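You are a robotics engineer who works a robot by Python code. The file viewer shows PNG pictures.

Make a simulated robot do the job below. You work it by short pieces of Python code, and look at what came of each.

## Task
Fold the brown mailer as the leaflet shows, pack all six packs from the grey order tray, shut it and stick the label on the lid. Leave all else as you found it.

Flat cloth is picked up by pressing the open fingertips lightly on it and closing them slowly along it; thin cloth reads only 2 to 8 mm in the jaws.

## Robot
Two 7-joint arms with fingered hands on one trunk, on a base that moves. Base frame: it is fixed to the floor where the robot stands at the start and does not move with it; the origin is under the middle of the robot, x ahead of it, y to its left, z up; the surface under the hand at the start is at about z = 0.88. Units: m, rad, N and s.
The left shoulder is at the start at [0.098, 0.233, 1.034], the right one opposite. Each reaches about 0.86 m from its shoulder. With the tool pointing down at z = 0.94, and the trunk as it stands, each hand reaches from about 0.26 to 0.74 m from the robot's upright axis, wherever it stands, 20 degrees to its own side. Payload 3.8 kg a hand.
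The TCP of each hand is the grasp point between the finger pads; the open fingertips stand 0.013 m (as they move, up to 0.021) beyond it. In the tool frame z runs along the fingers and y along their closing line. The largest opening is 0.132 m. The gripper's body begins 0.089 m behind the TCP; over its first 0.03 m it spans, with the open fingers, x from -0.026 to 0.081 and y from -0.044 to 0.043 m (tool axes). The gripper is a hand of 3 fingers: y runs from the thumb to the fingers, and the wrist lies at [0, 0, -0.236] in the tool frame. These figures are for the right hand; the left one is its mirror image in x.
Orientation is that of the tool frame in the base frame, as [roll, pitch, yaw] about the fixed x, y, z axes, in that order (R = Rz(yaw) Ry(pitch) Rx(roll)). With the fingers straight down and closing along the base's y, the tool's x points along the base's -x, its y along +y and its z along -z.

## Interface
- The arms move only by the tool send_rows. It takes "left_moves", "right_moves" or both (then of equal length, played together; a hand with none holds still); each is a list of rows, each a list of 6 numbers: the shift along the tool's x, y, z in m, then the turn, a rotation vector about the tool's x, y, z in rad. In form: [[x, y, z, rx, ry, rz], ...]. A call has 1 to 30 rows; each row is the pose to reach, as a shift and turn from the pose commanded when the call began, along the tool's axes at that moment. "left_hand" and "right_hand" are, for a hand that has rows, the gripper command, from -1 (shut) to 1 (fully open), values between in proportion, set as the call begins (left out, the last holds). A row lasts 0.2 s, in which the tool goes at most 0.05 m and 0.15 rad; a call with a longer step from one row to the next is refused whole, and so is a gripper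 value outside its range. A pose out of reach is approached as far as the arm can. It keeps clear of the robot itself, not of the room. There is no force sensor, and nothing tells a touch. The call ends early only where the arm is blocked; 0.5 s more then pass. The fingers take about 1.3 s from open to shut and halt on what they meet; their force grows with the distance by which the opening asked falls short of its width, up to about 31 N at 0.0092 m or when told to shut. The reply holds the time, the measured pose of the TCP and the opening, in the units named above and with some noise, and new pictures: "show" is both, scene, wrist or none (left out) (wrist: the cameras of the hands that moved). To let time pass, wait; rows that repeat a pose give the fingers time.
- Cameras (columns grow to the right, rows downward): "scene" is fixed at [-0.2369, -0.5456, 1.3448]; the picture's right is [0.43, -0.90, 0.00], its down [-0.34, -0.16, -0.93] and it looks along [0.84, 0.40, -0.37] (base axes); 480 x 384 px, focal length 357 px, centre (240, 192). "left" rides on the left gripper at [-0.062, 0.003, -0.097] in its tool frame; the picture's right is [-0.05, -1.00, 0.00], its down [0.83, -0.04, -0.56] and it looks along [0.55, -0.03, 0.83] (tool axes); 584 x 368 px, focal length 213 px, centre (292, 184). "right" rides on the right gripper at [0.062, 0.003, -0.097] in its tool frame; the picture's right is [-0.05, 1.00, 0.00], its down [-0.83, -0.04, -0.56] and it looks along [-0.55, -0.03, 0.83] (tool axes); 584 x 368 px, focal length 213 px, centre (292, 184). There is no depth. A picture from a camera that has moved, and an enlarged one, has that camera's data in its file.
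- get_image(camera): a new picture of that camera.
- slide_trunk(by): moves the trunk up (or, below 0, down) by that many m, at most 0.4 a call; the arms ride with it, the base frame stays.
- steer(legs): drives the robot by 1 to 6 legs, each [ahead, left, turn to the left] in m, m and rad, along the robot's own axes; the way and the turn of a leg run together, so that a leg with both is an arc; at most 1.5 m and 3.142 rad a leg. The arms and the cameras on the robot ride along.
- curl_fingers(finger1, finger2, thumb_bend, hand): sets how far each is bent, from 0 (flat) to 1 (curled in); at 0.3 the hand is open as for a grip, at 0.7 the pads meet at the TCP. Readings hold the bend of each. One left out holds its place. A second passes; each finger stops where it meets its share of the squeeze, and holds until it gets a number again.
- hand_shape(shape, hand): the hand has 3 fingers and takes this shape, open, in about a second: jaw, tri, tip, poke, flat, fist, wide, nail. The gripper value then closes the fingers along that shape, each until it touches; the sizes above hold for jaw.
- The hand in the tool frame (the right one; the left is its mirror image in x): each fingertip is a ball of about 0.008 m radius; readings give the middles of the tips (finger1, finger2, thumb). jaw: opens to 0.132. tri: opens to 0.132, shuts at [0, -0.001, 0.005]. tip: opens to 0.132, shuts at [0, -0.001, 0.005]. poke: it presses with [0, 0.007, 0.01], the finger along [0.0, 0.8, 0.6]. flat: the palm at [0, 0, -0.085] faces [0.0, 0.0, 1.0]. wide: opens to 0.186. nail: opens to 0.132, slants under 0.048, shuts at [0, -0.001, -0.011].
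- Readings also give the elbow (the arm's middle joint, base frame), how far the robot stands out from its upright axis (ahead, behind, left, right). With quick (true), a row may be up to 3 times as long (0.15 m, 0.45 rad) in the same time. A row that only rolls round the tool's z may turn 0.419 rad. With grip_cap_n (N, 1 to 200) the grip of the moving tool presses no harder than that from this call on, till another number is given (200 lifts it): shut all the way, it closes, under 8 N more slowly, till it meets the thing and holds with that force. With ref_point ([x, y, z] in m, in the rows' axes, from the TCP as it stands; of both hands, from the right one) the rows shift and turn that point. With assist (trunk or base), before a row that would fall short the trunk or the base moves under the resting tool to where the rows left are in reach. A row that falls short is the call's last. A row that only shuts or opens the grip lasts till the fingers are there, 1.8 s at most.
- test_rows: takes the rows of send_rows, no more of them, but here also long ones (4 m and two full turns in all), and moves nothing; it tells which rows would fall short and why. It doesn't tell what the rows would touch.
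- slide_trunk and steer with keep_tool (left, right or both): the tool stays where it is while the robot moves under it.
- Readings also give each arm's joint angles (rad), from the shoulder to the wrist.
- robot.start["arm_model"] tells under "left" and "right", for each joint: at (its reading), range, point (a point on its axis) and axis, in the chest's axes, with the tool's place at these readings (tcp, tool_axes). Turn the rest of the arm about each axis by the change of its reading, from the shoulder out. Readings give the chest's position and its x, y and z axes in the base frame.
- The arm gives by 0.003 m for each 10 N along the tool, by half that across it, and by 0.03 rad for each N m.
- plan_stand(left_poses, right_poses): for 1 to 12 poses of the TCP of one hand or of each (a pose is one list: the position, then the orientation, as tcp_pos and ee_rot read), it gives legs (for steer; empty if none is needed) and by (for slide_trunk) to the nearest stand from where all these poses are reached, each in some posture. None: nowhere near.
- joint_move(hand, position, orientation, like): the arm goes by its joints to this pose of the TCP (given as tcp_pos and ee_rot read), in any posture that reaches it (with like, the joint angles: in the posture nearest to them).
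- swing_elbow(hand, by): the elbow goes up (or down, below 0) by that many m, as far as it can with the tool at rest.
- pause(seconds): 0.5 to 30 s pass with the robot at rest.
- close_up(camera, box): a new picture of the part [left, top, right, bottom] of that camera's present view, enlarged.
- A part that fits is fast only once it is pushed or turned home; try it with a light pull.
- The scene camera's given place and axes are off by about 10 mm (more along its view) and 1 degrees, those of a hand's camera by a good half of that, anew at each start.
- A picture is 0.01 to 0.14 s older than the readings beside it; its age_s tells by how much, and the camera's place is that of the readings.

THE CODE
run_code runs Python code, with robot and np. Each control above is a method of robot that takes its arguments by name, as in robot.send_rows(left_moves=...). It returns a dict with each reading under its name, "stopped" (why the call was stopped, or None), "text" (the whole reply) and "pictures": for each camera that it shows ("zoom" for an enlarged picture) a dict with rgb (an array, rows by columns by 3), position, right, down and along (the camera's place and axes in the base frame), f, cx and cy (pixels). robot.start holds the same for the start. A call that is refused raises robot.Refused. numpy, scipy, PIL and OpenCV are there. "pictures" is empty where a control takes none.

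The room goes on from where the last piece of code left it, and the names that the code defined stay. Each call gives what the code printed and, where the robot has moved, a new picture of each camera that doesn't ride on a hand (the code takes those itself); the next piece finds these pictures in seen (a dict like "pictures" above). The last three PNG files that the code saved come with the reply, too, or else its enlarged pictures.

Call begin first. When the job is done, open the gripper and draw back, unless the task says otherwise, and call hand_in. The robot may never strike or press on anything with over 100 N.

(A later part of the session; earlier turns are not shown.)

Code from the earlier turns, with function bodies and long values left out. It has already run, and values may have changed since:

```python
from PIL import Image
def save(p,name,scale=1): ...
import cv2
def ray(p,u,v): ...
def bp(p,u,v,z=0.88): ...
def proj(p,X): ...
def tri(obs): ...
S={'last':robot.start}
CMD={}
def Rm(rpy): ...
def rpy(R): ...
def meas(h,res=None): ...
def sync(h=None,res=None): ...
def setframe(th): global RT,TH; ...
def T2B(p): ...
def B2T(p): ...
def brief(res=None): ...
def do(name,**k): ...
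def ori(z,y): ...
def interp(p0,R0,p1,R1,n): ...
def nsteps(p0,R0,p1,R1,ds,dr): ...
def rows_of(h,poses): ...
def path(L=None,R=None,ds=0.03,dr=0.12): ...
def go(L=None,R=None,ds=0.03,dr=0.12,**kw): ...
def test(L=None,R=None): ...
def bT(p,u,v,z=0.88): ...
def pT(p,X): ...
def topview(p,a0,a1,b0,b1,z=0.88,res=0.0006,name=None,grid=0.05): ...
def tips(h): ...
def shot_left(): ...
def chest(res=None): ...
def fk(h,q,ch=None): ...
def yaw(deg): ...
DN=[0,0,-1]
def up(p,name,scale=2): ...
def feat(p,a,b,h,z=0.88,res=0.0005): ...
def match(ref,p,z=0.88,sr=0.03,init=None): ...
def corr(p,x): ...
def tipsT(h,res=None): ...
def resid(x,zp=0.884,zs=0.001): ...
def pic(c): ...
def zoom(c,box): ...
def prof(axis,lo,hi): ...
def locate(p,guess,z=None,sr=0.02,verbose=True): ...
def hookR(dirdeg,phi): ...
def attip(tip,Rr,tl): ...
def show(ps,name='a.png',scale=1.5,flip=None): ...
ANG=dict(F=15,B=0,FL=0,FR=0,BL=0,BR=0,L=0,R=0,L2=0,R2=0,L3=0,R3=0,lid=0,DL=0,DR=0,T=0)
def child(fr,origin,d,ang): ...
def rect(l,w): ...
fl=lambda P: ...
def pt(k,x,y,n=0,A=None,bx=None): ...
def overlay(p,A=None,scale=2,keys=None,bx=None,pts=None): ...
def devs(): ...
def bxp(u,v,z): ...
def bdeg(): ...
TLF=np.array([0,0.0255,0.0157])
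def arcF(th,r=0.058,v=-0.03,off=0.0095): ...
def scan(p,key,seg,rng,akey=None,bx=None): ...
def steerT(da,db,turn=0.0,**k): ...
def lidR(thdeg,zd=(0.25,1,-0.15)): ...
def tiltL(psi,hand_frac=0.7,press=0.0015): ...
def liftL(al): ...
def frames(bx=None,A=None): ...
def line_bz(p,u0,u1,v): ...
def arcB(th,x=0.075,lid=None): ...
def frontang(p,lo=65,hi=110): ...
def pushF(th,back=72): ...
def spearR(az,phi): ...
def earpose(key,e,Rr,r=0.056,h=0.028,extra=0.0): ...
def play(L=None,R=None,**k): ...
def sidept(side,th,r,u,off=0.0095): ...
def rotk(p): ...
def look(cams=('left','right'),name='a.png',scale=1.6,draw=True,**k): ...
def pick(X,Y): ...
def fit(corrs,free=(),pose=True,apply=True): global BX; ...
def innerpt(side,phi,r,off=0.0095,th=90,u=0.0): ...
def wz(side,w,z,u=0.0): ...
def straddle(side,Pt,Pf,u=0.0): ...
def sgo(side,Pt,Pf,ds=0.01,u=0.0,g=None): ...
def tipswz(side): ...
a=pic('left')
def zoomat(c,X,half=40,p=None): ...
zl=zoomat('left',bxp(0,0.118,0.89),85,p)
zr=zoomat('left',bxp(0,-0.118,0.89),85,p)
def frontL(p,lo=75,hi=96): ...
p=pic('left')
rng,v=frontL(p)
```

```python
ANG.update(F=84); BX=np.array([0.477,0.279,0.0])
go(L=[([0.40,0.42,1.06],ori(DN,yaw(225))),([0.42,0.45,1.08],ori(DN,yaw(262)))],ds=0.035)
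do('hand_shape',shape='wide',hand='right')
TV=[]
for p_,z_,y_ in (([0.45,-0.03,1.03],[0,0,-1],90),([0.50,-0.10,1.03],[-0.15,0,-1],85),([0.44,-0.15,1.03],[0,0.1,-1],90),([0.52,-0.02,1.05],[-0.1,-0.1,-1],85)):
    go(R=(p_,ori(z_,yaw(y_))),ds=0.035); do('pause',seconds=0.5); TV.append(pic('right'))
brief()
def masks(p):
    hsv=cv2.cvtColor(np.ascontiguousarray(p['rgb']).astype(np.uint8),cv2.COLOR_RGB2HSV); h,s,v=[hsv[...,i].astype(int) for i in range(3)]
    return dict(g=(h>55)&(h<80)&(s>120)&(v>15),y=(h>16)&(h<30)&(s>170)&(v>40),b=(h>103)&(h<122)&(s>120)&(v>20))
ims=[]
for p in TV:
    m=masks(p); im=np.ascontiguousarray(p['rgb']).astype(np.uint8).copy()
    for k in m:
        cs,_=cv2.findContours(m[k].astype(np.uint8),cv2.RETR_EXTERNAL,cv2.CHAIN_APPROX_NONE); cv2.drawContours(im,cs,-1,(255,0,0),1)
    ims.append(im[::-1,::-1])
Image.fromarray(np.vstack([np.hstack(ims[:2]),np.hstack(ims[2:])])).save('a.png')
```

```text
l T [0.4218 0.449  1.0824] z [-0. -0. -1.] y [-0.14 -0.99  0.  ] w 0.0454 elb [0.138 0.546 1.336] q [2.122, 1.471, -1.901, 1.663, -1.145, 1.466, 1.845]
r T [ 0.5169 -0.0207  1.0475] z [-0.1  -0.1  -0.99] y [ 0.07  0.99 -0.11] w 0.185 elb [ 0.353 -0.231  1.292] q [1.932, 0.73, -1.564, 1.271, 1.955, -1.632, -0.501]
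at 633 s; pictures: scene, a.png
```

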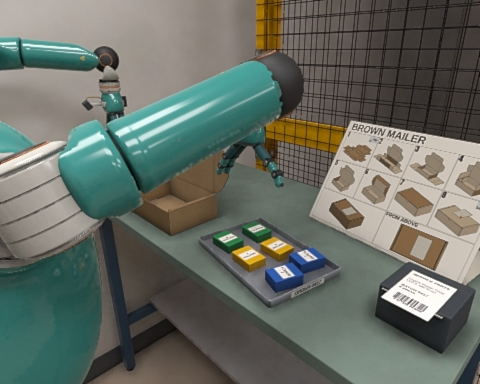

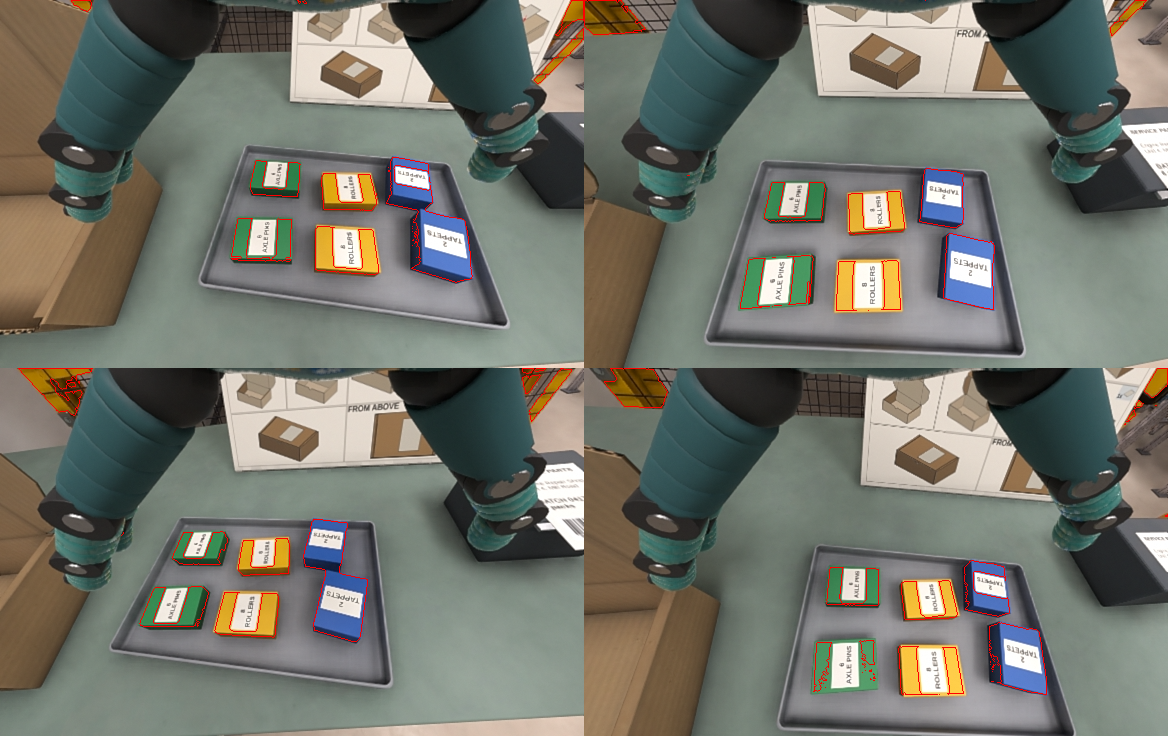

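```python
GU=dict(g1=(0.470,0.005),g2=(0.556,-0.01),y1=(0.455,-0.085),y2=(0.53,-0.10),b1=(0.455,-0.19),b2=(0.535,-0.19))
PK={}; tiles=[]
for k,(a,b) in GU.items():
    obs=[]
    for p in TV:
        hsv=cv2.cvtColor(np.ascontiguousarray(p['rgb']).astype(np.uint8),cv2.COLOR_RGB2HSV)
        m=((hsv[...,1]<45)&(hsv[...,2]>190)).astype(np.uint8); m=cv2.morphologyEx(m,cv2.MORPH_CLOSE,np.ones((3,3)))
        cs,_=cv2.findContours(m,cv2.RETR_EXTERNAL,cv2.CHAIN_APPROX_NONE); c0=pT(p,[a,b,0.908]); best=None
        for c in cs:
            h=cv2.convexHull(c); M=cv2.moments(h)
            if M['m00']<150: continue
            cc=np.array([M['m10'],M['m01']])/M['m00']+0.5
            if best is None or np.linalg.norm(cc-c0)<np.linalg.norm(best-c0): best=cc
        obs.append((p,*best))
    X,e=tri(obs); X=B2T(X)
    ims=[topview(p,X[0]-0.055,X[0]+0.055,X[1]-0.055,X[1]+0.055,z=X[2],res=0.0004,grid=0).astype(np.float32) for p in TV]
    n=min(i.shape[0] for i in ims); n2=min(i.shape[1] for i in ims)
    med=np.median(np.stack([i[:n,:n2] for i in ims]),0).astype(np.uint8); hsv=cv2.cvtColor(med,cv2.COLOR_RGB2HSV)
    hh=hsv[...,0].astype(int); hue={'g':(55,82),'y':(15,30),'b':(103,122)}[k[0]]
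    col=(hh>hue[0])&(hh<hue[1])&(hsv[...,1]>90); vt=np.percentile(hsv[...,2][col],60)
    m=((col&(hsv[...,2]>0.78*vt))|((hsv[...,1]<60)&(hsv[...,2]>185))).astype(np.uint8); m=cv2.morphologyEx(m,cv2.MORPH_CLOSE,np.ones((9,9))); m=cv2.morphologyEx(m,cv2.MORPH_OPEN,np.ones((7,7)))
    cs,_=cv2.findContours(m,cv2.RETR_EXTERNAL,cv2.CHAIN_APPROX_NONE); c=[c for c in cs if cv2.pointPolygonTest(c,(n2/2,n/2),False)>=0][0]
    rc=cv2.minAreaRect(c); bp_=cv2.boxPoints(rc); P=np.c_[X[0]+0.055-(bp_[:,1]+.5)*0.0004,X[1]+0.055-(bp_[:,0]+.5)*0.0004]
    e1,e2=P[1]-P[0],P[2]-P[1]
    if np.linalg.norm(e1)<np.linalg.norm(e2): e1,e2=e2,e1
    PK[k]=dict(c=P.mean(0),top=X[2],L=np.linalg.norm(e1),W=np.linalg.norm(e2),ang=np.degrees(np.arctan2(e1[1],e1[0]))%180)
    print(k,X,{q:np.round(v,4) for q,v in PK[k].items()},np.abs(e).max())
    cv2.polylines(med,[bp_.astype(int)],True,(255,0,0),1); tiles.append(med[:270,:270])
Image.fromarray(np.hstack(tiles)).save('a.png')
```

```text
g1 [0.469  0.0082 0.9043] {'c': array([0.4699, 0.0078]), 'top': np.float64(0.9043), 'L': np.float64(0.0659), 'W': np.float64(0.0487), 'ang': np.float64(85.2852)} 1.1
g2 [ 0.5564 -0.0075  0.9042] {'c': array([ 0.5569, -0.0081]), 'top': np.float64(0.9042), 'L': np.float64(0.067), 'W': np.float64(0.0475), 'ang': np.float64(83.047)} 0.7
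y1 [ 0.4525 -0.0827  0.9043] {'c': array([ 0.4536, -0.0831]), 'top': np.float64(0.9043), 'L': np.float64(0.066), 'W': np.float64(0.0481), 'ang': np.float64(82.875)} 1.2
y2 [ 0.5299 -0.101   0.9045] {'c': array([ 0.5306, -0.1013]), 'top': np.float64(0.9045), 'L': np.float64(0.0657), 'W': np.float64(0.0482), 'ang': np.float64(86.1859)} 1.0
b1 [ 0.4533 -0.1888  0.9084] {'c': array([ 0.4538, -0.1889]), 'top': np.float64(0.9084), 'L': np.float64(0.0671), 'W': np.float64(0.0474), 'ang': np.float64(159.5027)} 1.1
b2 [ 0.5383 -0.1844  0.909 ] {'c': array([ 0.5386, -0.1849]), 'top': np.float64(0.909), 'L': np.float64(0.0669), 'W': np.float64(0.0478), 'ang': np.float64(162.3499)} 0.8
at 633 s; pictures: a.png
```

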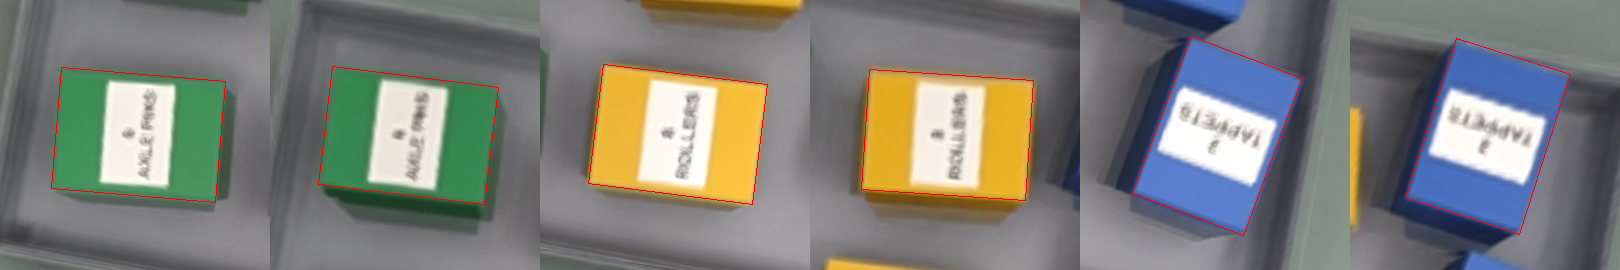

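```python
do('hand_shape',shape='jaw',hand='right'); do('hand_shape',shape='flat',hand='left')
steerT(0.06,0.01,np.radians(7.0),keep_tool='both')
def gval(op): return op/0.066-1
def over(k,z,off=0.0,ang=None):
    P=PK[k]; ang=P['ang']+90 if ang is None else ang
    d=np.array(yaw(ang)); return (np.r_[P['c'],z]+d*off,ori(DN,d))
go(R=[([0.47,0.0,1.03],ori(DN,yaw(130))),over('g1',0.97)],ds=0.03,rh=gval(0.06)); brief(); print(tips('right'))
P=PK['g1']
def pkpts(k):
    P=PK[k]; e1=np.array(yaw(P['ang']));e2=np.array(yaw(P['ang']+90)); return [np.r_[P['c'],P['top']]+e1*P['L']/2*i+e2*P['W']/2*j for i in (-1,1) for j in (-1,1)]
look(('left','right'),pts=pkpts('g1')+pkpts('g2'))
```

```text
robot T [0.0609 0.0584] heading 11.9
l T [0.4198 0.4479 1.0827] z [ 0.  0. -1.] y [-0.14 -0.99 -0.  ] w 0.0 elb [0.147 0.565 1.342] q [2.149, 1.433, -1.855, 1.819, -1.145, 1.443, 1.925]
r T [0.4701 0.008  0.9713] z [-0. -0. -1.] y [-1.    0.07  0.  ] w 0.0595 elb [ 0.43  -0.285  1.259] q [1.73, 1.045, -1.464, 2.03, 1.71, -1.388, -1.531]
[[ 0.0128  0.0368  0.0043]
 [-0.0121  0.0384  0.0044]
 [ 0.0007 -0.0382  0.0042]]
at 641 s; pictures: scene, a.png
```

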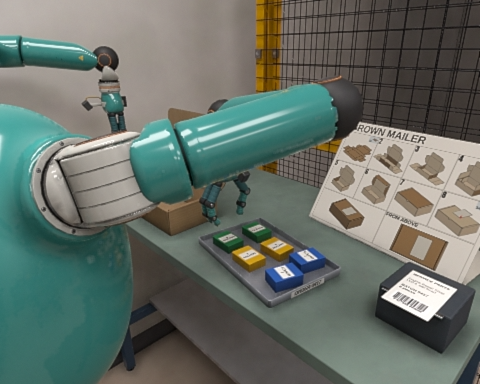

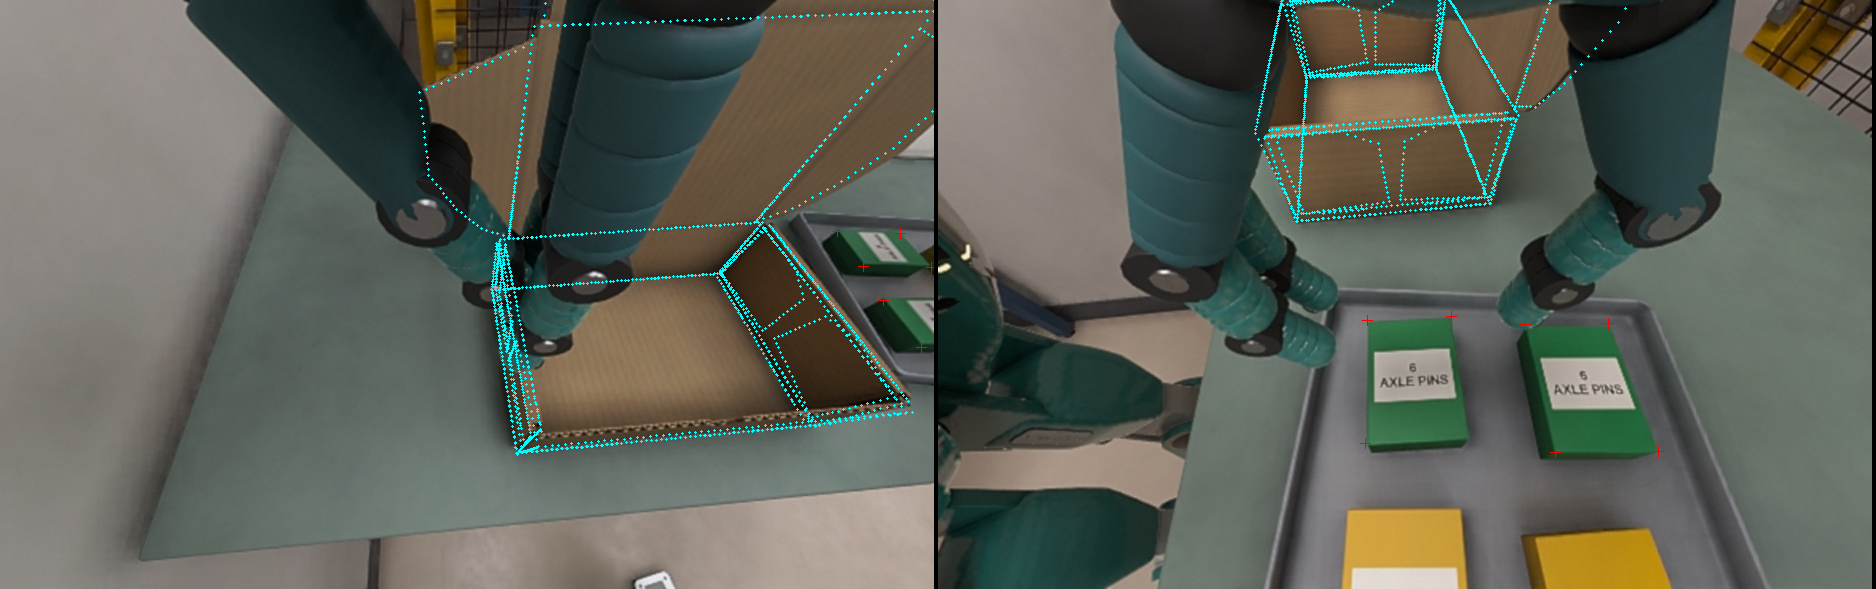

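```python
fit([('base',0.0775,-0.116,720,273),('B',0.072,-0.1138,757,221),('B',0.072,0.1138,509,238),('R',0.0,-0.08,1298,221),('R',0.0,0.08,1491,204),('F',0.073,0.1215,906,401),('F',0.073,-0.1215,528,437),('F',0.073,0.1215,1262,133)],free=('F','B'))
def pickpack(k,off=0.0,ang=None,op=0.06,zt=0.902):
    go(R=[over(k,0.93,off,ang)],ds=0.025,rh=gval(op)); play(R=[CMD['right']]*2)
    go(R=[over(k,zt,off,ang)],ds=0.007); d=B2T(meas('right')[0]-CMD['right'][0])
    play(R=[CMD['right']]*6,rh=-1,grip_cap_n=15); w=S['last']['right_width']; t=tips('right')
    go(R=[over(k,zt+0.03,off,ang)],ds=0.008); go(R=[over(k,1.0,off,ang)],ds=0.025)
    print(k,'dev',d,'width',w,S['last']['right_width'],t.tolist())
pickpack('g1'); look(('right',),draw=False)
```

```text
fit [0.4787 0.2784] -0.26 {'F': 87.2, 'B': 87.1} res [4.1 0.9 0.1 0.5 0.6 1.5 5.4 0.8]
g1 dev [-0.0007 -0.0011  0.0004] width 0.0428 0.0431 [[0.0127, 0.0288, 0.0051], [-0.0116, 0.0296, 0.0048], [0.0, -0.0304, 0.0042]]
at 649 s; pictures: scene, a.png
```

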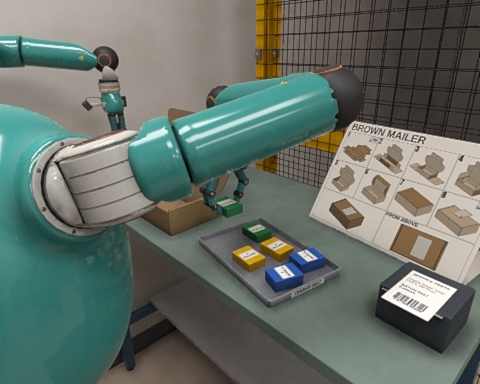

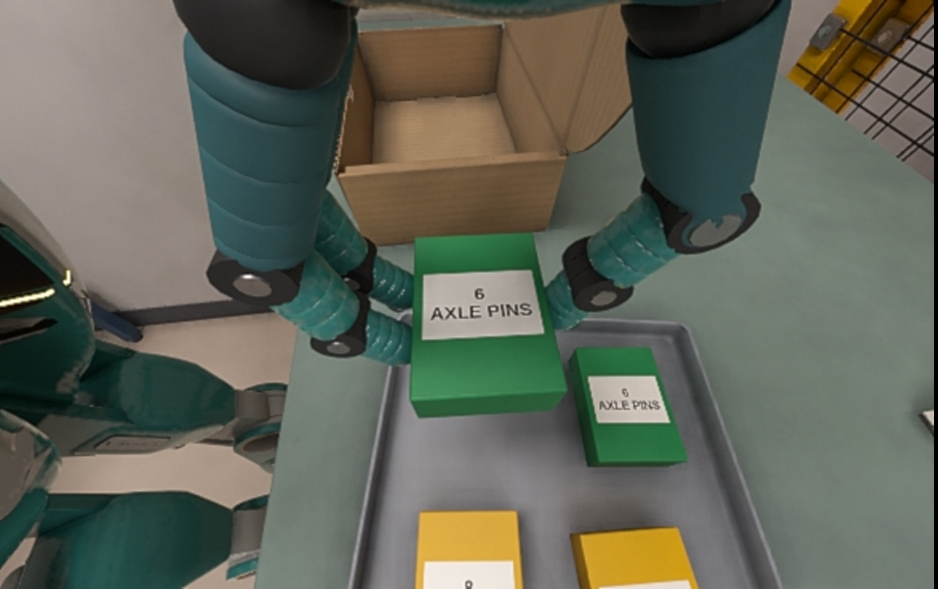

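```python
def placepack(u,v,op=0.058,zt=0.9025):
    Rb=ori(DN,yaw(90+bdeg()))
    go(R=[([0.47,0.06,1.005],ori(DN,yaw(110))),(bxp(0.0,-0.08,1.005),Rb),(bxp(u,v,0.99),Rb),(bxp(u,v,0.92),Rb)],ds=0.03)
    go(R=[(bxp(u,v,zt),Rb)],ds=0.006); d=B2T(meas('right')[0]-CMD['right'][0]); w=S['last']['right_width']
    play(R=[CMD['right']]*4,rh=gval(op))
    go(R=[(bxp(u,v,0.93),Rb)],ds=0.01); go(R=[(bxp(min(u,0.01),v,1.0),Rb)],ds=0.03)
    print('placed dev',d,'w',w)
def backtotray(k,**kw):
    go(R=[(bxp(0.0,-0.14,1.01),ori(DN,yaw(95))),([0.47,0.03,1.0],ori(DN,yaw(125))),over(k,0.97,**kw)],ds=0.035,rh=gval(0.06))
placepack(0.038,-0.038); a=pic('right')
backtotray('g2',off=0.002); pickpack('g2',off=0.002,op=0.058); b=pic('right')
look((a,b),draw=False,scale=1.3)
```

```text
dev right [-0.0005  0.0003  0.0043] 0.007
placed dev [-0.0005  0.0003  0.0043] w 0.0432
g2 dev [-0.0002 -0.0003  0.0003] width 0.0425 0.0425 [[0.012, 0.03, 0.005], [-0.0118, 0.0301, 0.0045], [0.0002, -0.0294, 0.0043]]
at 671 s; pictures: scene, a.png
```

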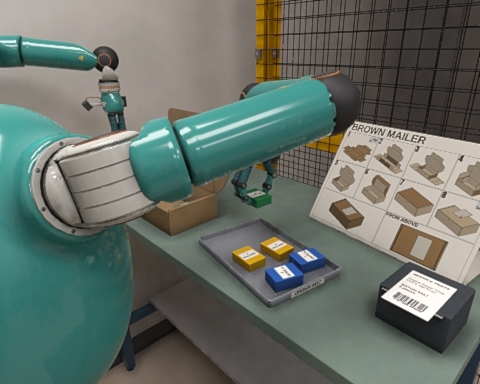

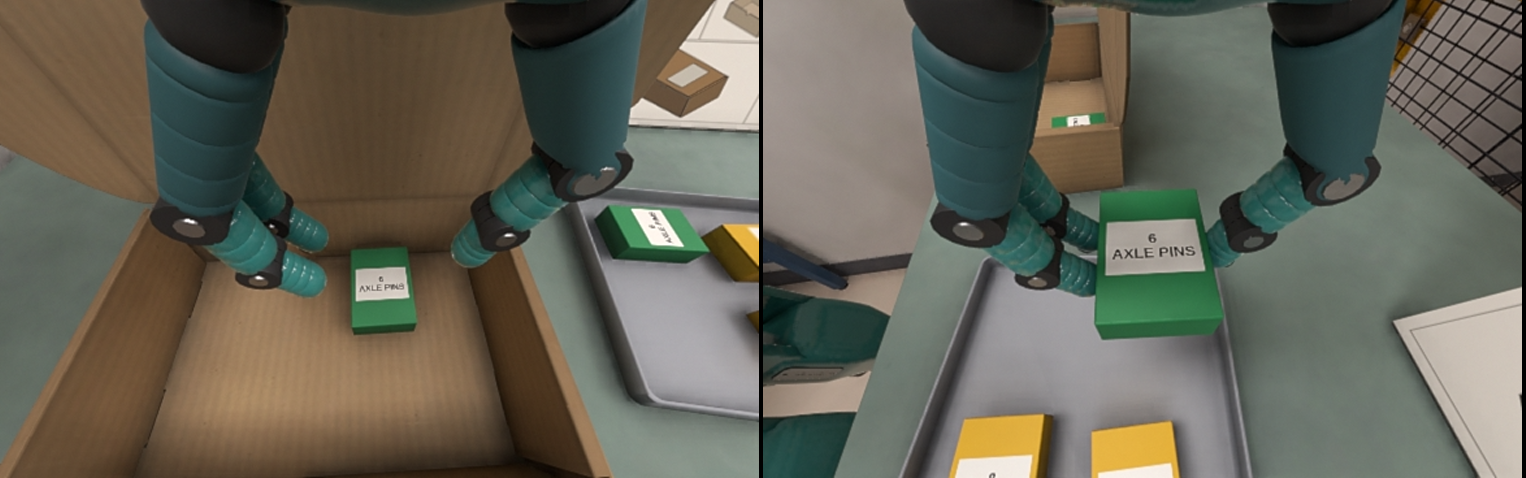

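```python
placepack(-0.032,-0.038,zt=0.9055)
go(R=[(bxp(0.0,-0.05,1.02),None)],ds=0.03)
def findpacks(p,z,cols='gyb',region=None):
    "top faces of packs in a top view at height z -> box coordinates"
    a0,a1,b0,b1=region or (BX[0]-0.1,BX[0]+0.1,BX[1]-0.14,BX[1]+0.14); res=0.0005
    im=topview(p,a0,a1,b0,b1,z=z,res=res,grid=0); hsv=cv2.cvtColor(im,cv2.COLOR_RGB2HSV); hh=hsv[...,0].astype(int); out=[]
    for k in cols:
        hue={'g':(55,80),'y':(17,30),'b':(103,122)}[k]; col=(hh>hue[0])&(hh<hue[1])&(hsv[...,1]>(165 if k=='y' else 90))
        if col.sum()<500: continue
        vt=np.percentile(hsv[...,2][col],60); m=(col&(hsv[...,2]>0.72*vt)).astype(np.uint8); m=cv2.morphologyEx(m,cv2.MORPH_OPEN,np.ones((5,5)))
        for c in cv2.findContours(m,cv2.RETR_EXTERNAL,cv2.CHAIN_APPROX_NONE)[0]:
            if cv2.contourArea(c)<1500: continue
            P=np.c_[a1-(c[:,0,1]+.5)*res,b1-(c[:,0,0]+.5)*res]-BX[:2]; cs,sn=np.cos(BX[2]),np.sin(BX[2]); U=P@np.array([[cs,-sn],[sn,cs]])
            print(k,'u',U[:,0].min().round(3),U[:,0].max().round(3),'v',U[:,1].min().round(3),U[:,1].max().round(3))
look(('right',),scale=2); findpacks(S['pics'][0],0.905,'g')
```

```text
placed dev [-0.0001 -0.0006  0.0002] w 0.0425
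g u -0.066 -0.044 v -0.062 -0.016
g u -0.027 -0.001 v -0.062 -0.016
g u 0.003 0.023 v -0.061 -0.016
at 681 s; pictures: scene, a.png
```

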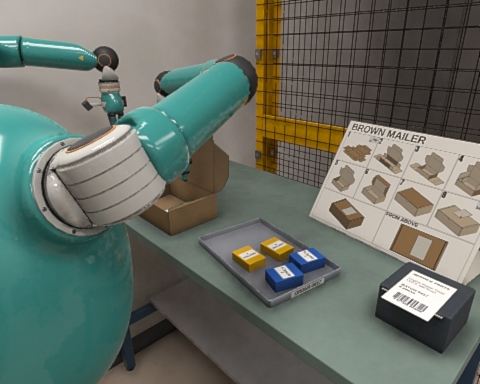

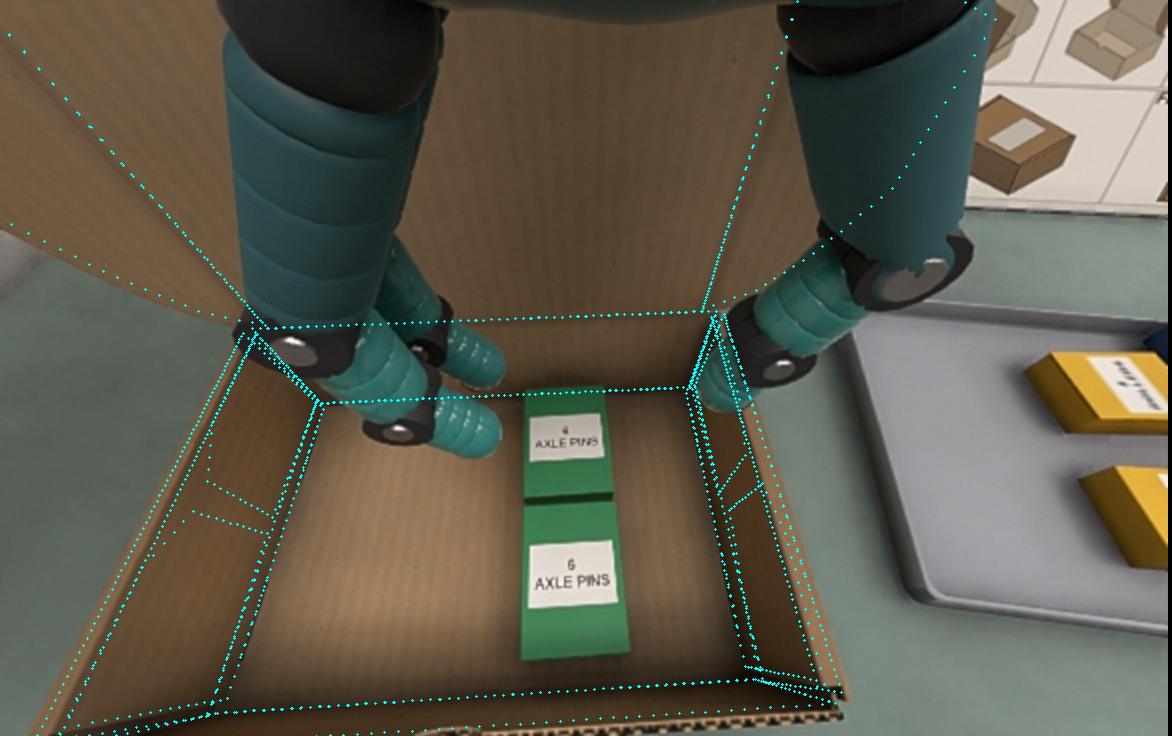

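```python
ANG.update(F=83)
backtotray('y1')
Rf=ori(DN,yaw(270+bdeg()))
def pushpack(u,v0,v1,z=0.8965):
    go(L=[attip(bxp(u,v0,0.975),Rf,TLF),attip(bxp(u,v0,0.91),Rf,TLF)],ds=0.03); go(L=[attip(bxp(u,v0,z),Rf,TLF),attip(bxp(u,v1,z),Rf,TLF)],ds=0.008)
    d=B2T(meas('left')[0]-CMD['left'][0]); s=np.sign(v0-v1)
    go(L=[attip(bxp(u,v1+0.008*s,z),Rf,TLF),attip(bxp(u,v1+0.008*s,0.93),Rf,TLF)],ds=0.02); print('push dev',d)
go(L=[attip(bxp(0.0,0.06,1.02),Rf,TLF)],ds=0.03); print(tips('left'))
pushpack(0.037,0.003,-0.040); pushpack(-0.033,0.003,-0.040)
go(L=[attip(bxp(-0.01,0.0,1.0),Rf,TLF),([0.43,0.40,1.06],Rf)],ds=0.03)
look(('left',),scale=1.6); findpacks(S['pics'][0],0.905,'g'); brief()
```

```text
[[-0.0117  0.0254  0.0156]
 [ 0.012   0.0231  0.0155]
 [ 0.0004  0.023   0.0017]]
push dev [ 0.0012  0.0012 -0.0023]
push dev [ 0.0022 -0.0004 -0.0004]
g u -0.064 0.003 v -0.097 -0.048
g u 0.005 0.032 v -0.097 -0.05
g u 0.042 0.071 v -0.094 -0.048
l T [0.429  0.3995 1.0569] z [ 0. -0. -1.] y [-0.01 -1.    0.  ] w 0.0 elb [0.177 0.552 1.344] q [2.108, 1.33, -1.841, 1.873, -1.155, 1.358, 2.192]
r T [ 0.4543 -0.0831  0.971 ] z [ 0. -0. -1.] y [-0.99  0.12 -0.  ] w 0.0593 elb [ 0.381 -0.366  1.273] q [1.698, 1.351, -1.51, 2.218, 1.705, -1.337, -1.611]
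at 698 s; pictures: scene, a.png
```

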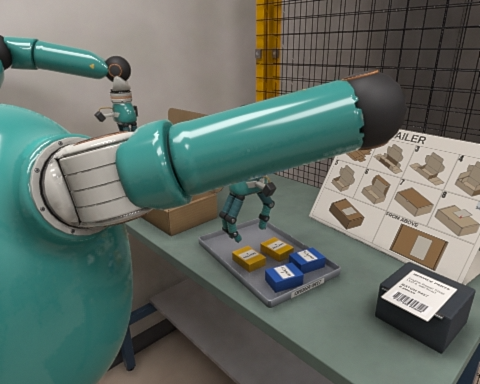

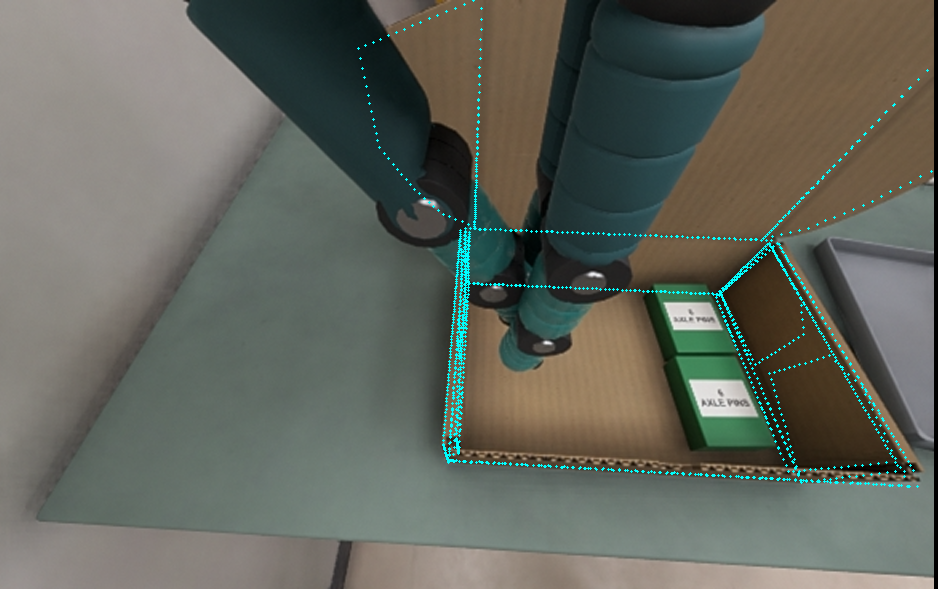

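```python
go(L=[([0.44,0.51,1.08],Rf)],ds=0.03); print(B2T(S['last']['left_elbow']))
print(test(R=[(bxp(0.038,0.034,0.99),ori(DN,yaw(90))),(bxp(0.038,0.034,0.905),ori(DN,yaw(90)))]))
pickpack('y1',off=0.001,op=0.058,zt=0.903); a=pic('right')
placepack(0.038,0.034,zt=0.9065)
backtotray('y2'); pickpack('y2',zt=0.903); b=pic('right')
placepack(-0.032,0.034,zt=0.9065)
go(R=[(bxp(0.0,-0.02,1.02),None)],ds=0.03)
look((a,b),draw=False,scale=1,name='b.png'); look(('right',),scale=1.6); findpacks(S['pics'][0],0.905,'gy')
```

```text
dev left [ 0.0007 -0.     -0.0042] 0.005
[0.1524 0.5692 1.3288]
every row is in reach
right fingertips at the last pose, as now bent (base frame): [[0.593, 0.16, 0.9], [0.615, 0.152, 0.9], [0.578, 0.083, 0.901]]
y1 dev [ 0.0009  0.0006 -0.0016] width 0.0427 0.0427 [[0.0119, 0.029, 0.0053], [-0.0117, 0.0292, 0.0052], [0.0005, -0.0299, 0.0038]]
placed dev [0.0008 0.0006 0.0025] w 0.0419
y2 dev [ 0.001  -0.0005 -0.0001] width 0.0424 0.0423 [[0.0125, 0.0303, 0.0055], [-0.0125, 0.03, 0.0057], [-0.0002, -0.0285, 0.0044]]
placed dev [-0.0003  0.0008 -0.0007] w 0.0423
g u -0.065 0.002 v -0.095 -0.047
g u 0.004 0.025 v -0.095 -0.049
y u -0.066 -0.001 v 0.011 0.059
y u 0.004 0.035 v 0.01 0.057
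at 740 s; pictures: scene, b.png, a.png
```

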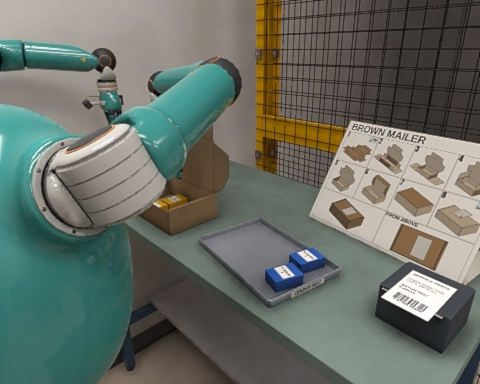

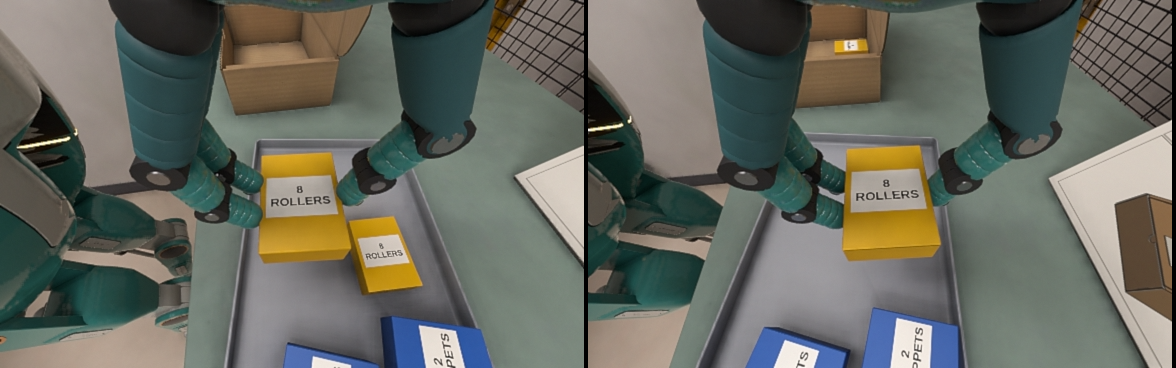

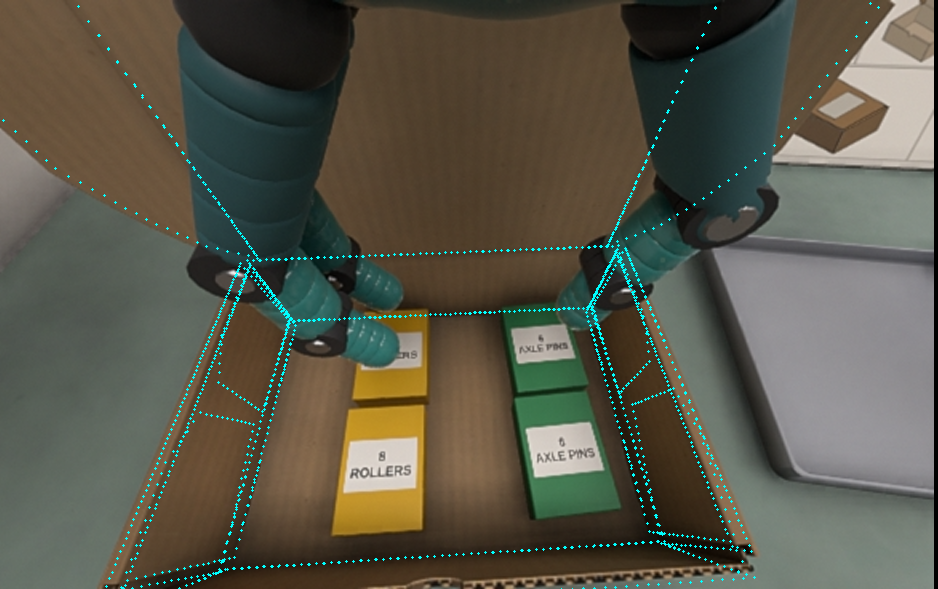

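```python
go(R=[(bxp(0.0,-0.14,1.02),ori(DN,yaw(90))),over('b2',0.99,ang=PK['b2']['ang']-90)],ds=0.035,rh=gval(0.06))
go(L=[attip(bxp(-0.01,0.03,1.02),Rf,TLF)],ds=0.03)
pushpack(0.037,-0.014,0.040); pushpack(-0.033,-0.014,0.040)
go(L=[attip(bxp(-0.01,0.02,1.0),Rf,TLF),([0.44,0.30,1.05],Rf)],ds=0.03)
look(('left','right'),scale=1.3,pts=pkpts('b1')+pkpts('b2')); findpacks(S['pics'][0],0.905,'gy')
go(L=[([0.44,0.51,1.08],Rf)],ds=0.03)
```

```text
push dev [ 0.0009  0.0007 -0.0007]
push dev [ 0.0005  0.0009 -0.0011]
g u -0.064 0.003 v -0.097 -0.048
g u 0.005 0.027 v -0.097 -0.053
y u -0.069 -0.001 v 0.046 0.099
y u 0.001 0.07 v 0.045 0.098
at 758 s; pictures: scene, a.png
```

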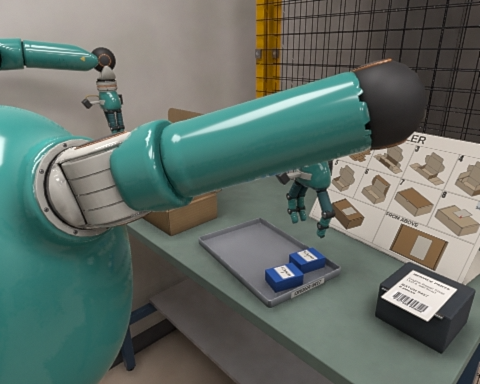

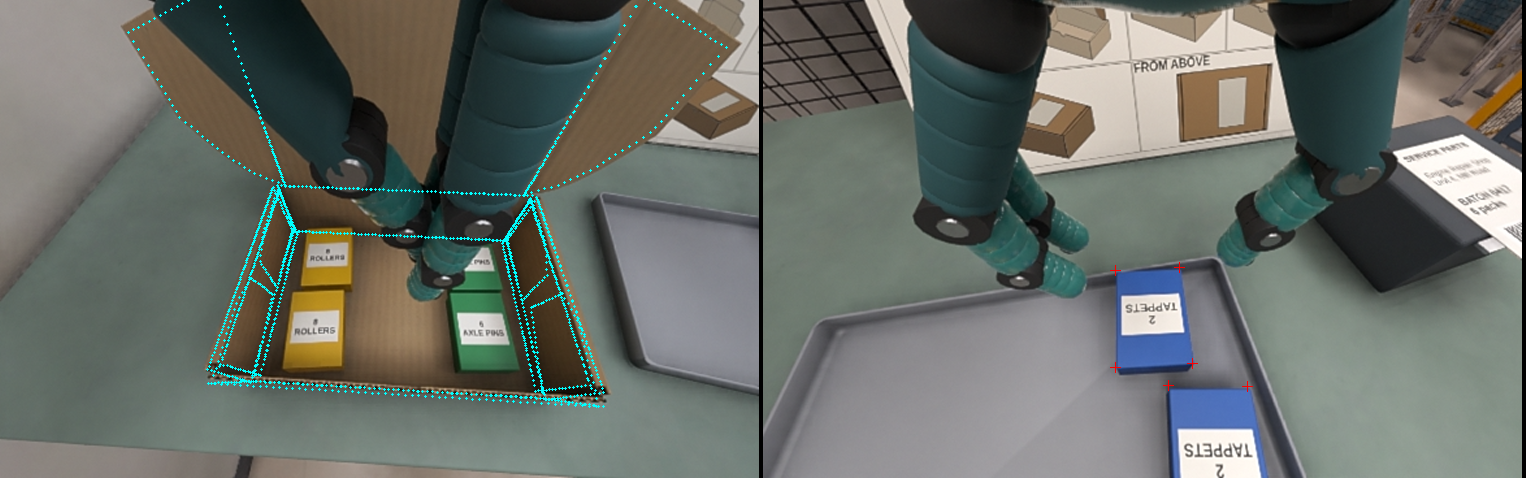

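```python
pickpack('b2',ang=PK['b2']['ang']-90,zt=0.9065); a=pic('right')
placepack(0.038,0.0,op=0.055,zt=0.9105)
P=PK['b1']; backtotray('b1',ang=P['ang'])
go(R=[over('b1',0.93,ang=P['ang'])],ds=0.025,rh=gval(0.08)); play(R=[CMD['right']]*2)
go(R=[over('b1',0.9055,ang=P['ang'])],ds=0.007); print(B2T(meas('right')[0]-CMD['right'][0]))
play(R=[CMD['right']]*6,rh=-1); print(S['last']['right_width'])
go(R=[over('b1',0.915,ang=P['ang'])],ds=0.005)
P['c']=np.array([0.485,-0.11]); P['ang']=176.
go(R=[over('b1',0.915,ang=P['ang'])],ds=0.015); go(R=[over('b1',0.906,ang=P['ang'])],ds=0.005)
play(R=[CMD['right']]*4,rh=gval(0.085)); go(R=[over('b1',0.96,ang=P['ang'])],ds=0.015)
go(R=[over('b1',0.96,ang=86)],ds=0.02,rh=gval(0.062))
look((a,'right'),draw=True,scale=1.3,pts=pkpts('b1'))
```

```text
b2 dev [ 0.001  -0.0004 -0.0005] width 0.0429 0.0429 [[0.0123, 0.0299, 0.0052], [-0.0117, 0.0298, 0.0053], [0.0, -0.0297, 0.0039]]
placed dev [ 0.0005  0.0028 -0.0009] w 0.0428
[ 0.0011  0.0004 -0.0002]
0.0604
at 792 s; pictures: scene, a.png
```

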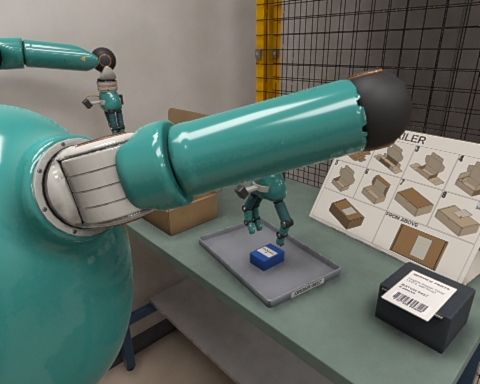

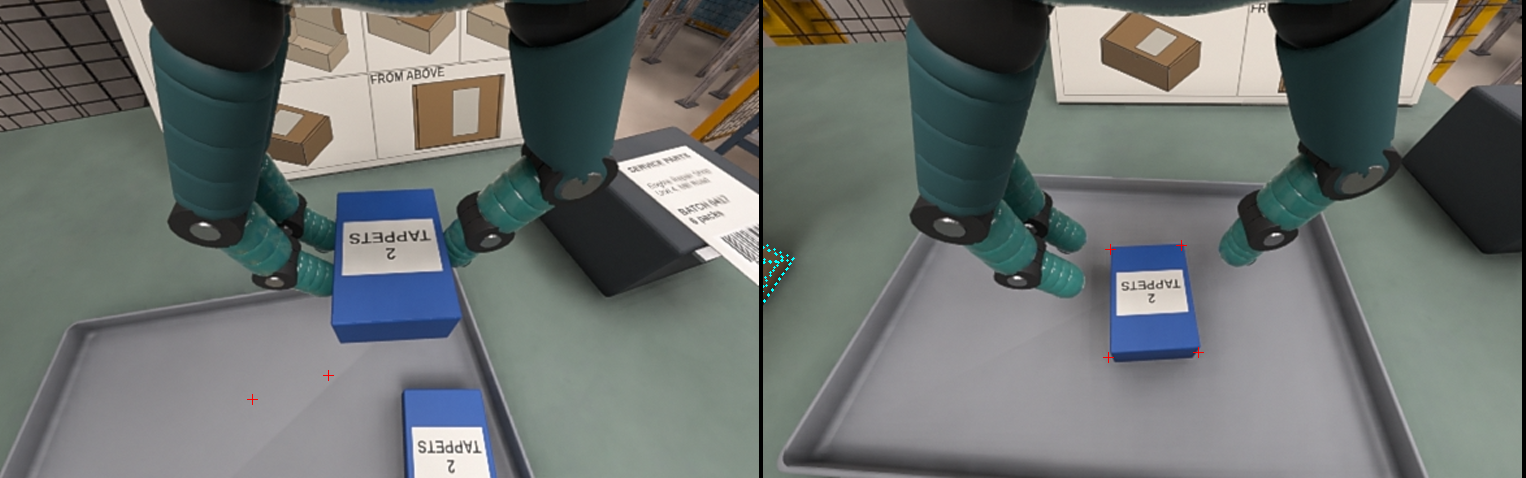

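```python
PK['b1']['c']=PK['b1']['c']+[0.001,0]
pickpack('b1',ang=86,zt=0.9065,op=0.062)
placepack(-0.034,-0.001,op=0.055,zt=0.9095)
go(R=[(bxp(-0.005,-0.01,1.02),None)],ds=0.03,rh=1,grip_cap_n=200)
look(('right',),scale=2); findpacks(S['pics'][0],0.907,'gyb')
```

```text
b1 dev [ 0.002   0.0004 -0.0006] width 0.0429 0.0429 [[0.0121, 0.0298, 0.0047], [-0.0117, 0.029, 0.0048], [-0.0006, -0.0298, 0.0038]]
placed dev [0.0009 0.0008 0.0007] w 0.0429
g u -0.063 -0.037 v -0.094 -0.048
g u -0.034 0.003 v -0.092 -0.046
g u 0.004 0.026 v -0.094 -0.048
y u -0.069 -0.002 v 0.047 0.099
y u 0.001 0.067 v 0.047 0.099
b u -0.066 0.0 v -0.025 0.023
b u 0.006 0.04 v -0.022 0.025
at 808 s; pictures: scene, a.png
```

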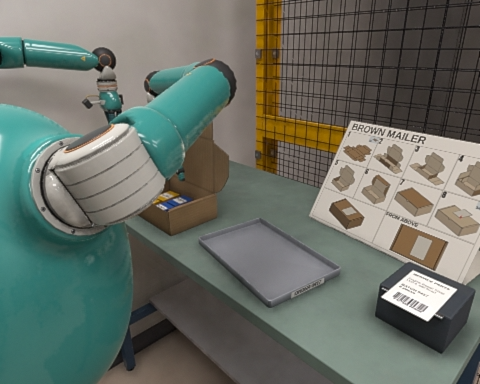

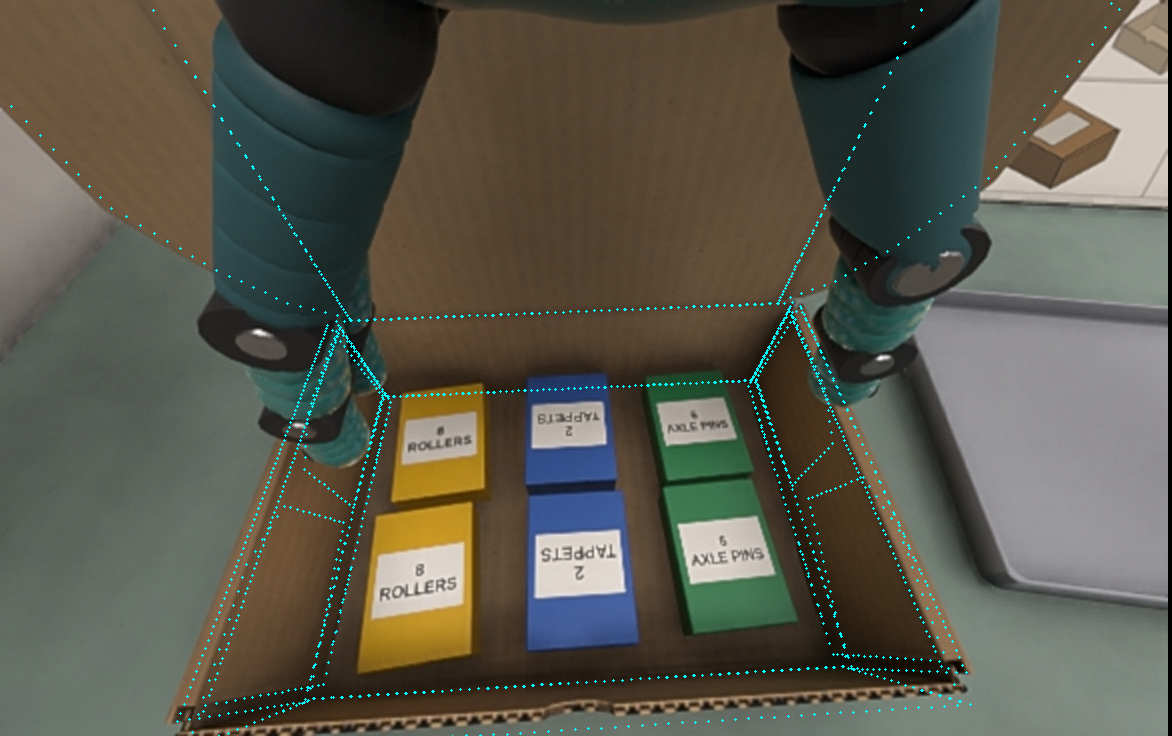

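```python
ANG.update(F=86,B=87,lid=0)
go(R=[(bxp(-0.02,-0.16,1.04),ori(DN,yaw(92))),([0.46,0.02,1.06],spearR(90,30))],ds=0.035)
do('hand_shape',shape='flat',hand='right'); do('hand_shape',shape='jaw',hand='left')
steerT(0.04,0.0,0.0,keep_tool='both')
top=pt('T',0.018,-0.05); print(top)
Rhold=ori(DN,yaw(180+bdeg()))
W=[([0.45,0.42,1.16],ori(DN,yaw(230))),([0.50,0.28,1.21],Rhold),(top+[0,0,0.08],Rhold),(top,Rhold)]
print(test(L=W))
```

```text
robot T [0.0974 0.0577] heading 11.8
[0.5702 0.228  1.1242]
every row is in reach
left fingertips at the last pose, as now bent (base frame): [[0.548, 0.059, 1.119], [0.54, 0.037, 1.118], [0.684, -0.003, 1.121]]
at 815 s; pictures: scene
```

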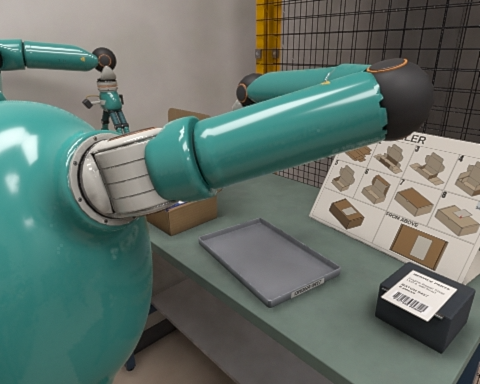

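```python
go(L=W[:3],ds=0.03,lh=-0.2); brief()
look(('left','right'))
```

```text
l T [0.5698 0.2279 1.2055] z [-0. -0. -1.] y [-1.    0.01  0.  ] w 0.0538 elb [0.333 0.396 1.378] q [2.218, 0.726, -1.559, 1.154, -1.012, 1.733, 0.684]
r T [0.4597 0.0219 1.061 ] z [ 0.    0.5  -0.87] y [0.   0.87 0.5 ] w 0.0 elb [ 0.393 -0.386  1.287] q [1.714, 1.456, -1.326, 2.323, 1.929, -0.953, -0.159]
at 818 s; pictures: scene, a.png
```

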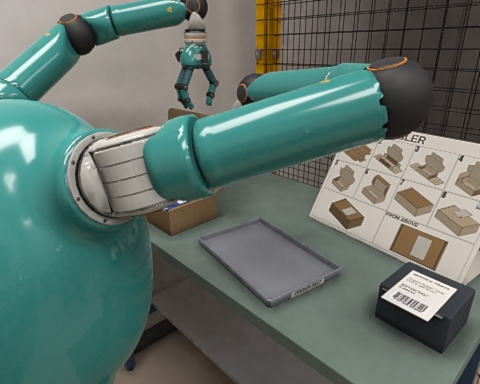

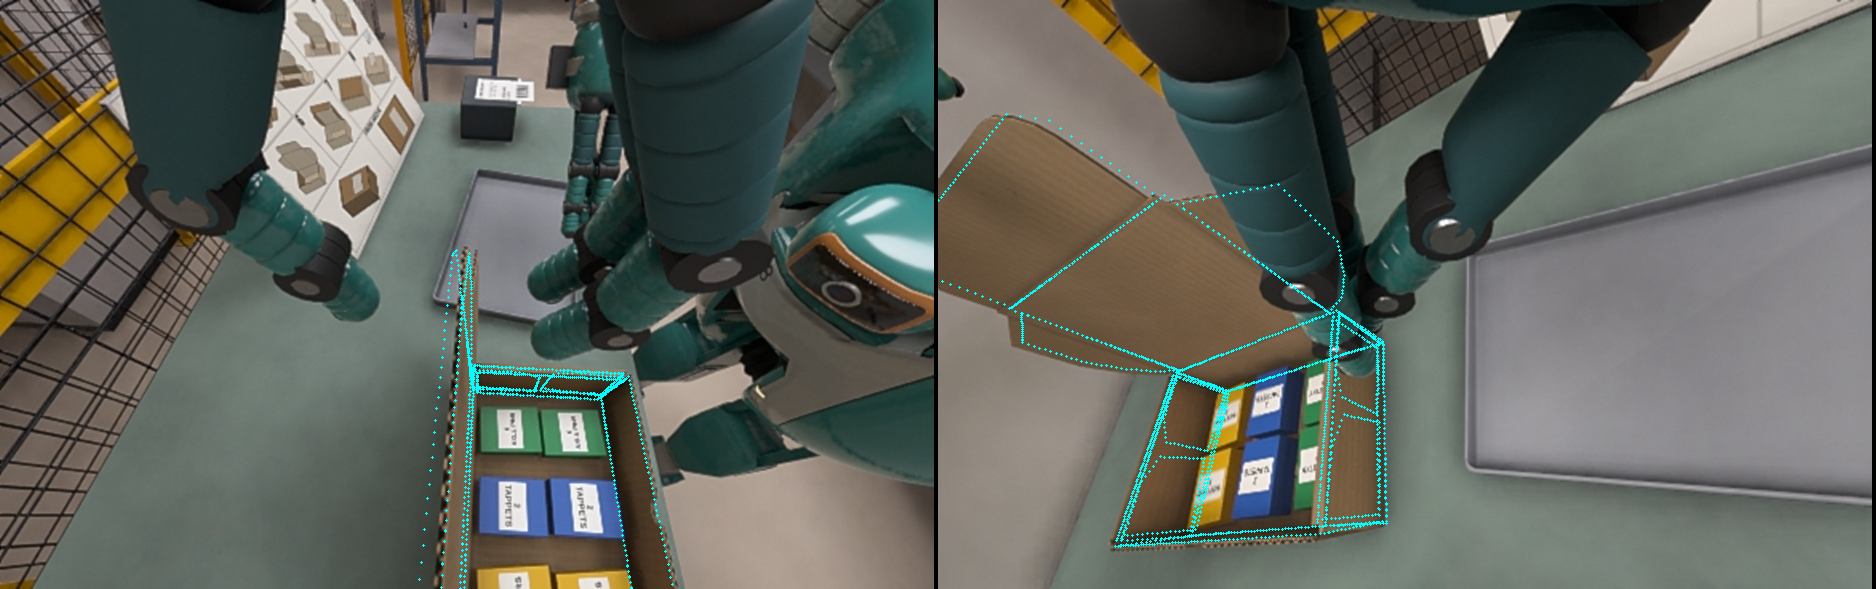

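```python
ANG.update(lid=1.2)
top=pt('T',0.020,-0.05)
go(L=[(top+[0,0,0.004],Rhold)],ds=0.015); play(L=[CMD['left']]*6,lh=-1); print(S['last']['left_width'],*devs())
Rd=spearR(90,55)
def dpose(key,e,Rr): return earpose(key,e,Rr,r=0.05,h=0.093)
st=dpose('DR',-14,Rd)
W=[(st[0]+[-0.06,-0.07,0.0],Rd),(st[0]+[0,-0.06,0.0],Rd),st]
print(test(R=W+[dpose('DR',60,Rd),dpose('DR',128,Rd)]))
go(R=W,ds=0.03)
go(R=[dpose('DR',e,Rd) for e in range(-7,64,7)],ds=0.02); print(*devs())
a=overlay(pic('right'),{'DR':63},1.1)
go(R=[dpose('DR',e,Rd) for e in list(range(70,127,7))+[128]],ds=0.02); print(*devs())
b=overlay(pic('right'),{'DR':128},1.1); c=overlay(pic('left'),{'DR':128},1.1)
go(R=[dpose('DR',e,Rd) for e in range(121,60,-7)],ds=0.02)
ANG['DR']=90
show([a,b,c],'b.png',1); look()
```

```text
0.0002 dL [ 0.0014  0.0003 -0.0004] dR [-0.0003  0.0001  0.0003]
every row is in reach
right fingertips at the last pose, as now bent (base frame): [[0.534, 0.0, 1.046], [0.557, -0.008, 1.046], [0.541, -0.016, 1.052]]
dL [ 0.0011 -0.0002 -0.0005] dR [ 0.0017 -0.0018  0.001 ]
dL [ 0.0013  0.0005 -0.0005] dR [ 0.0006 -0.0009  0.0008]
at 833 s; pictures: scene, b.png, a.png
```

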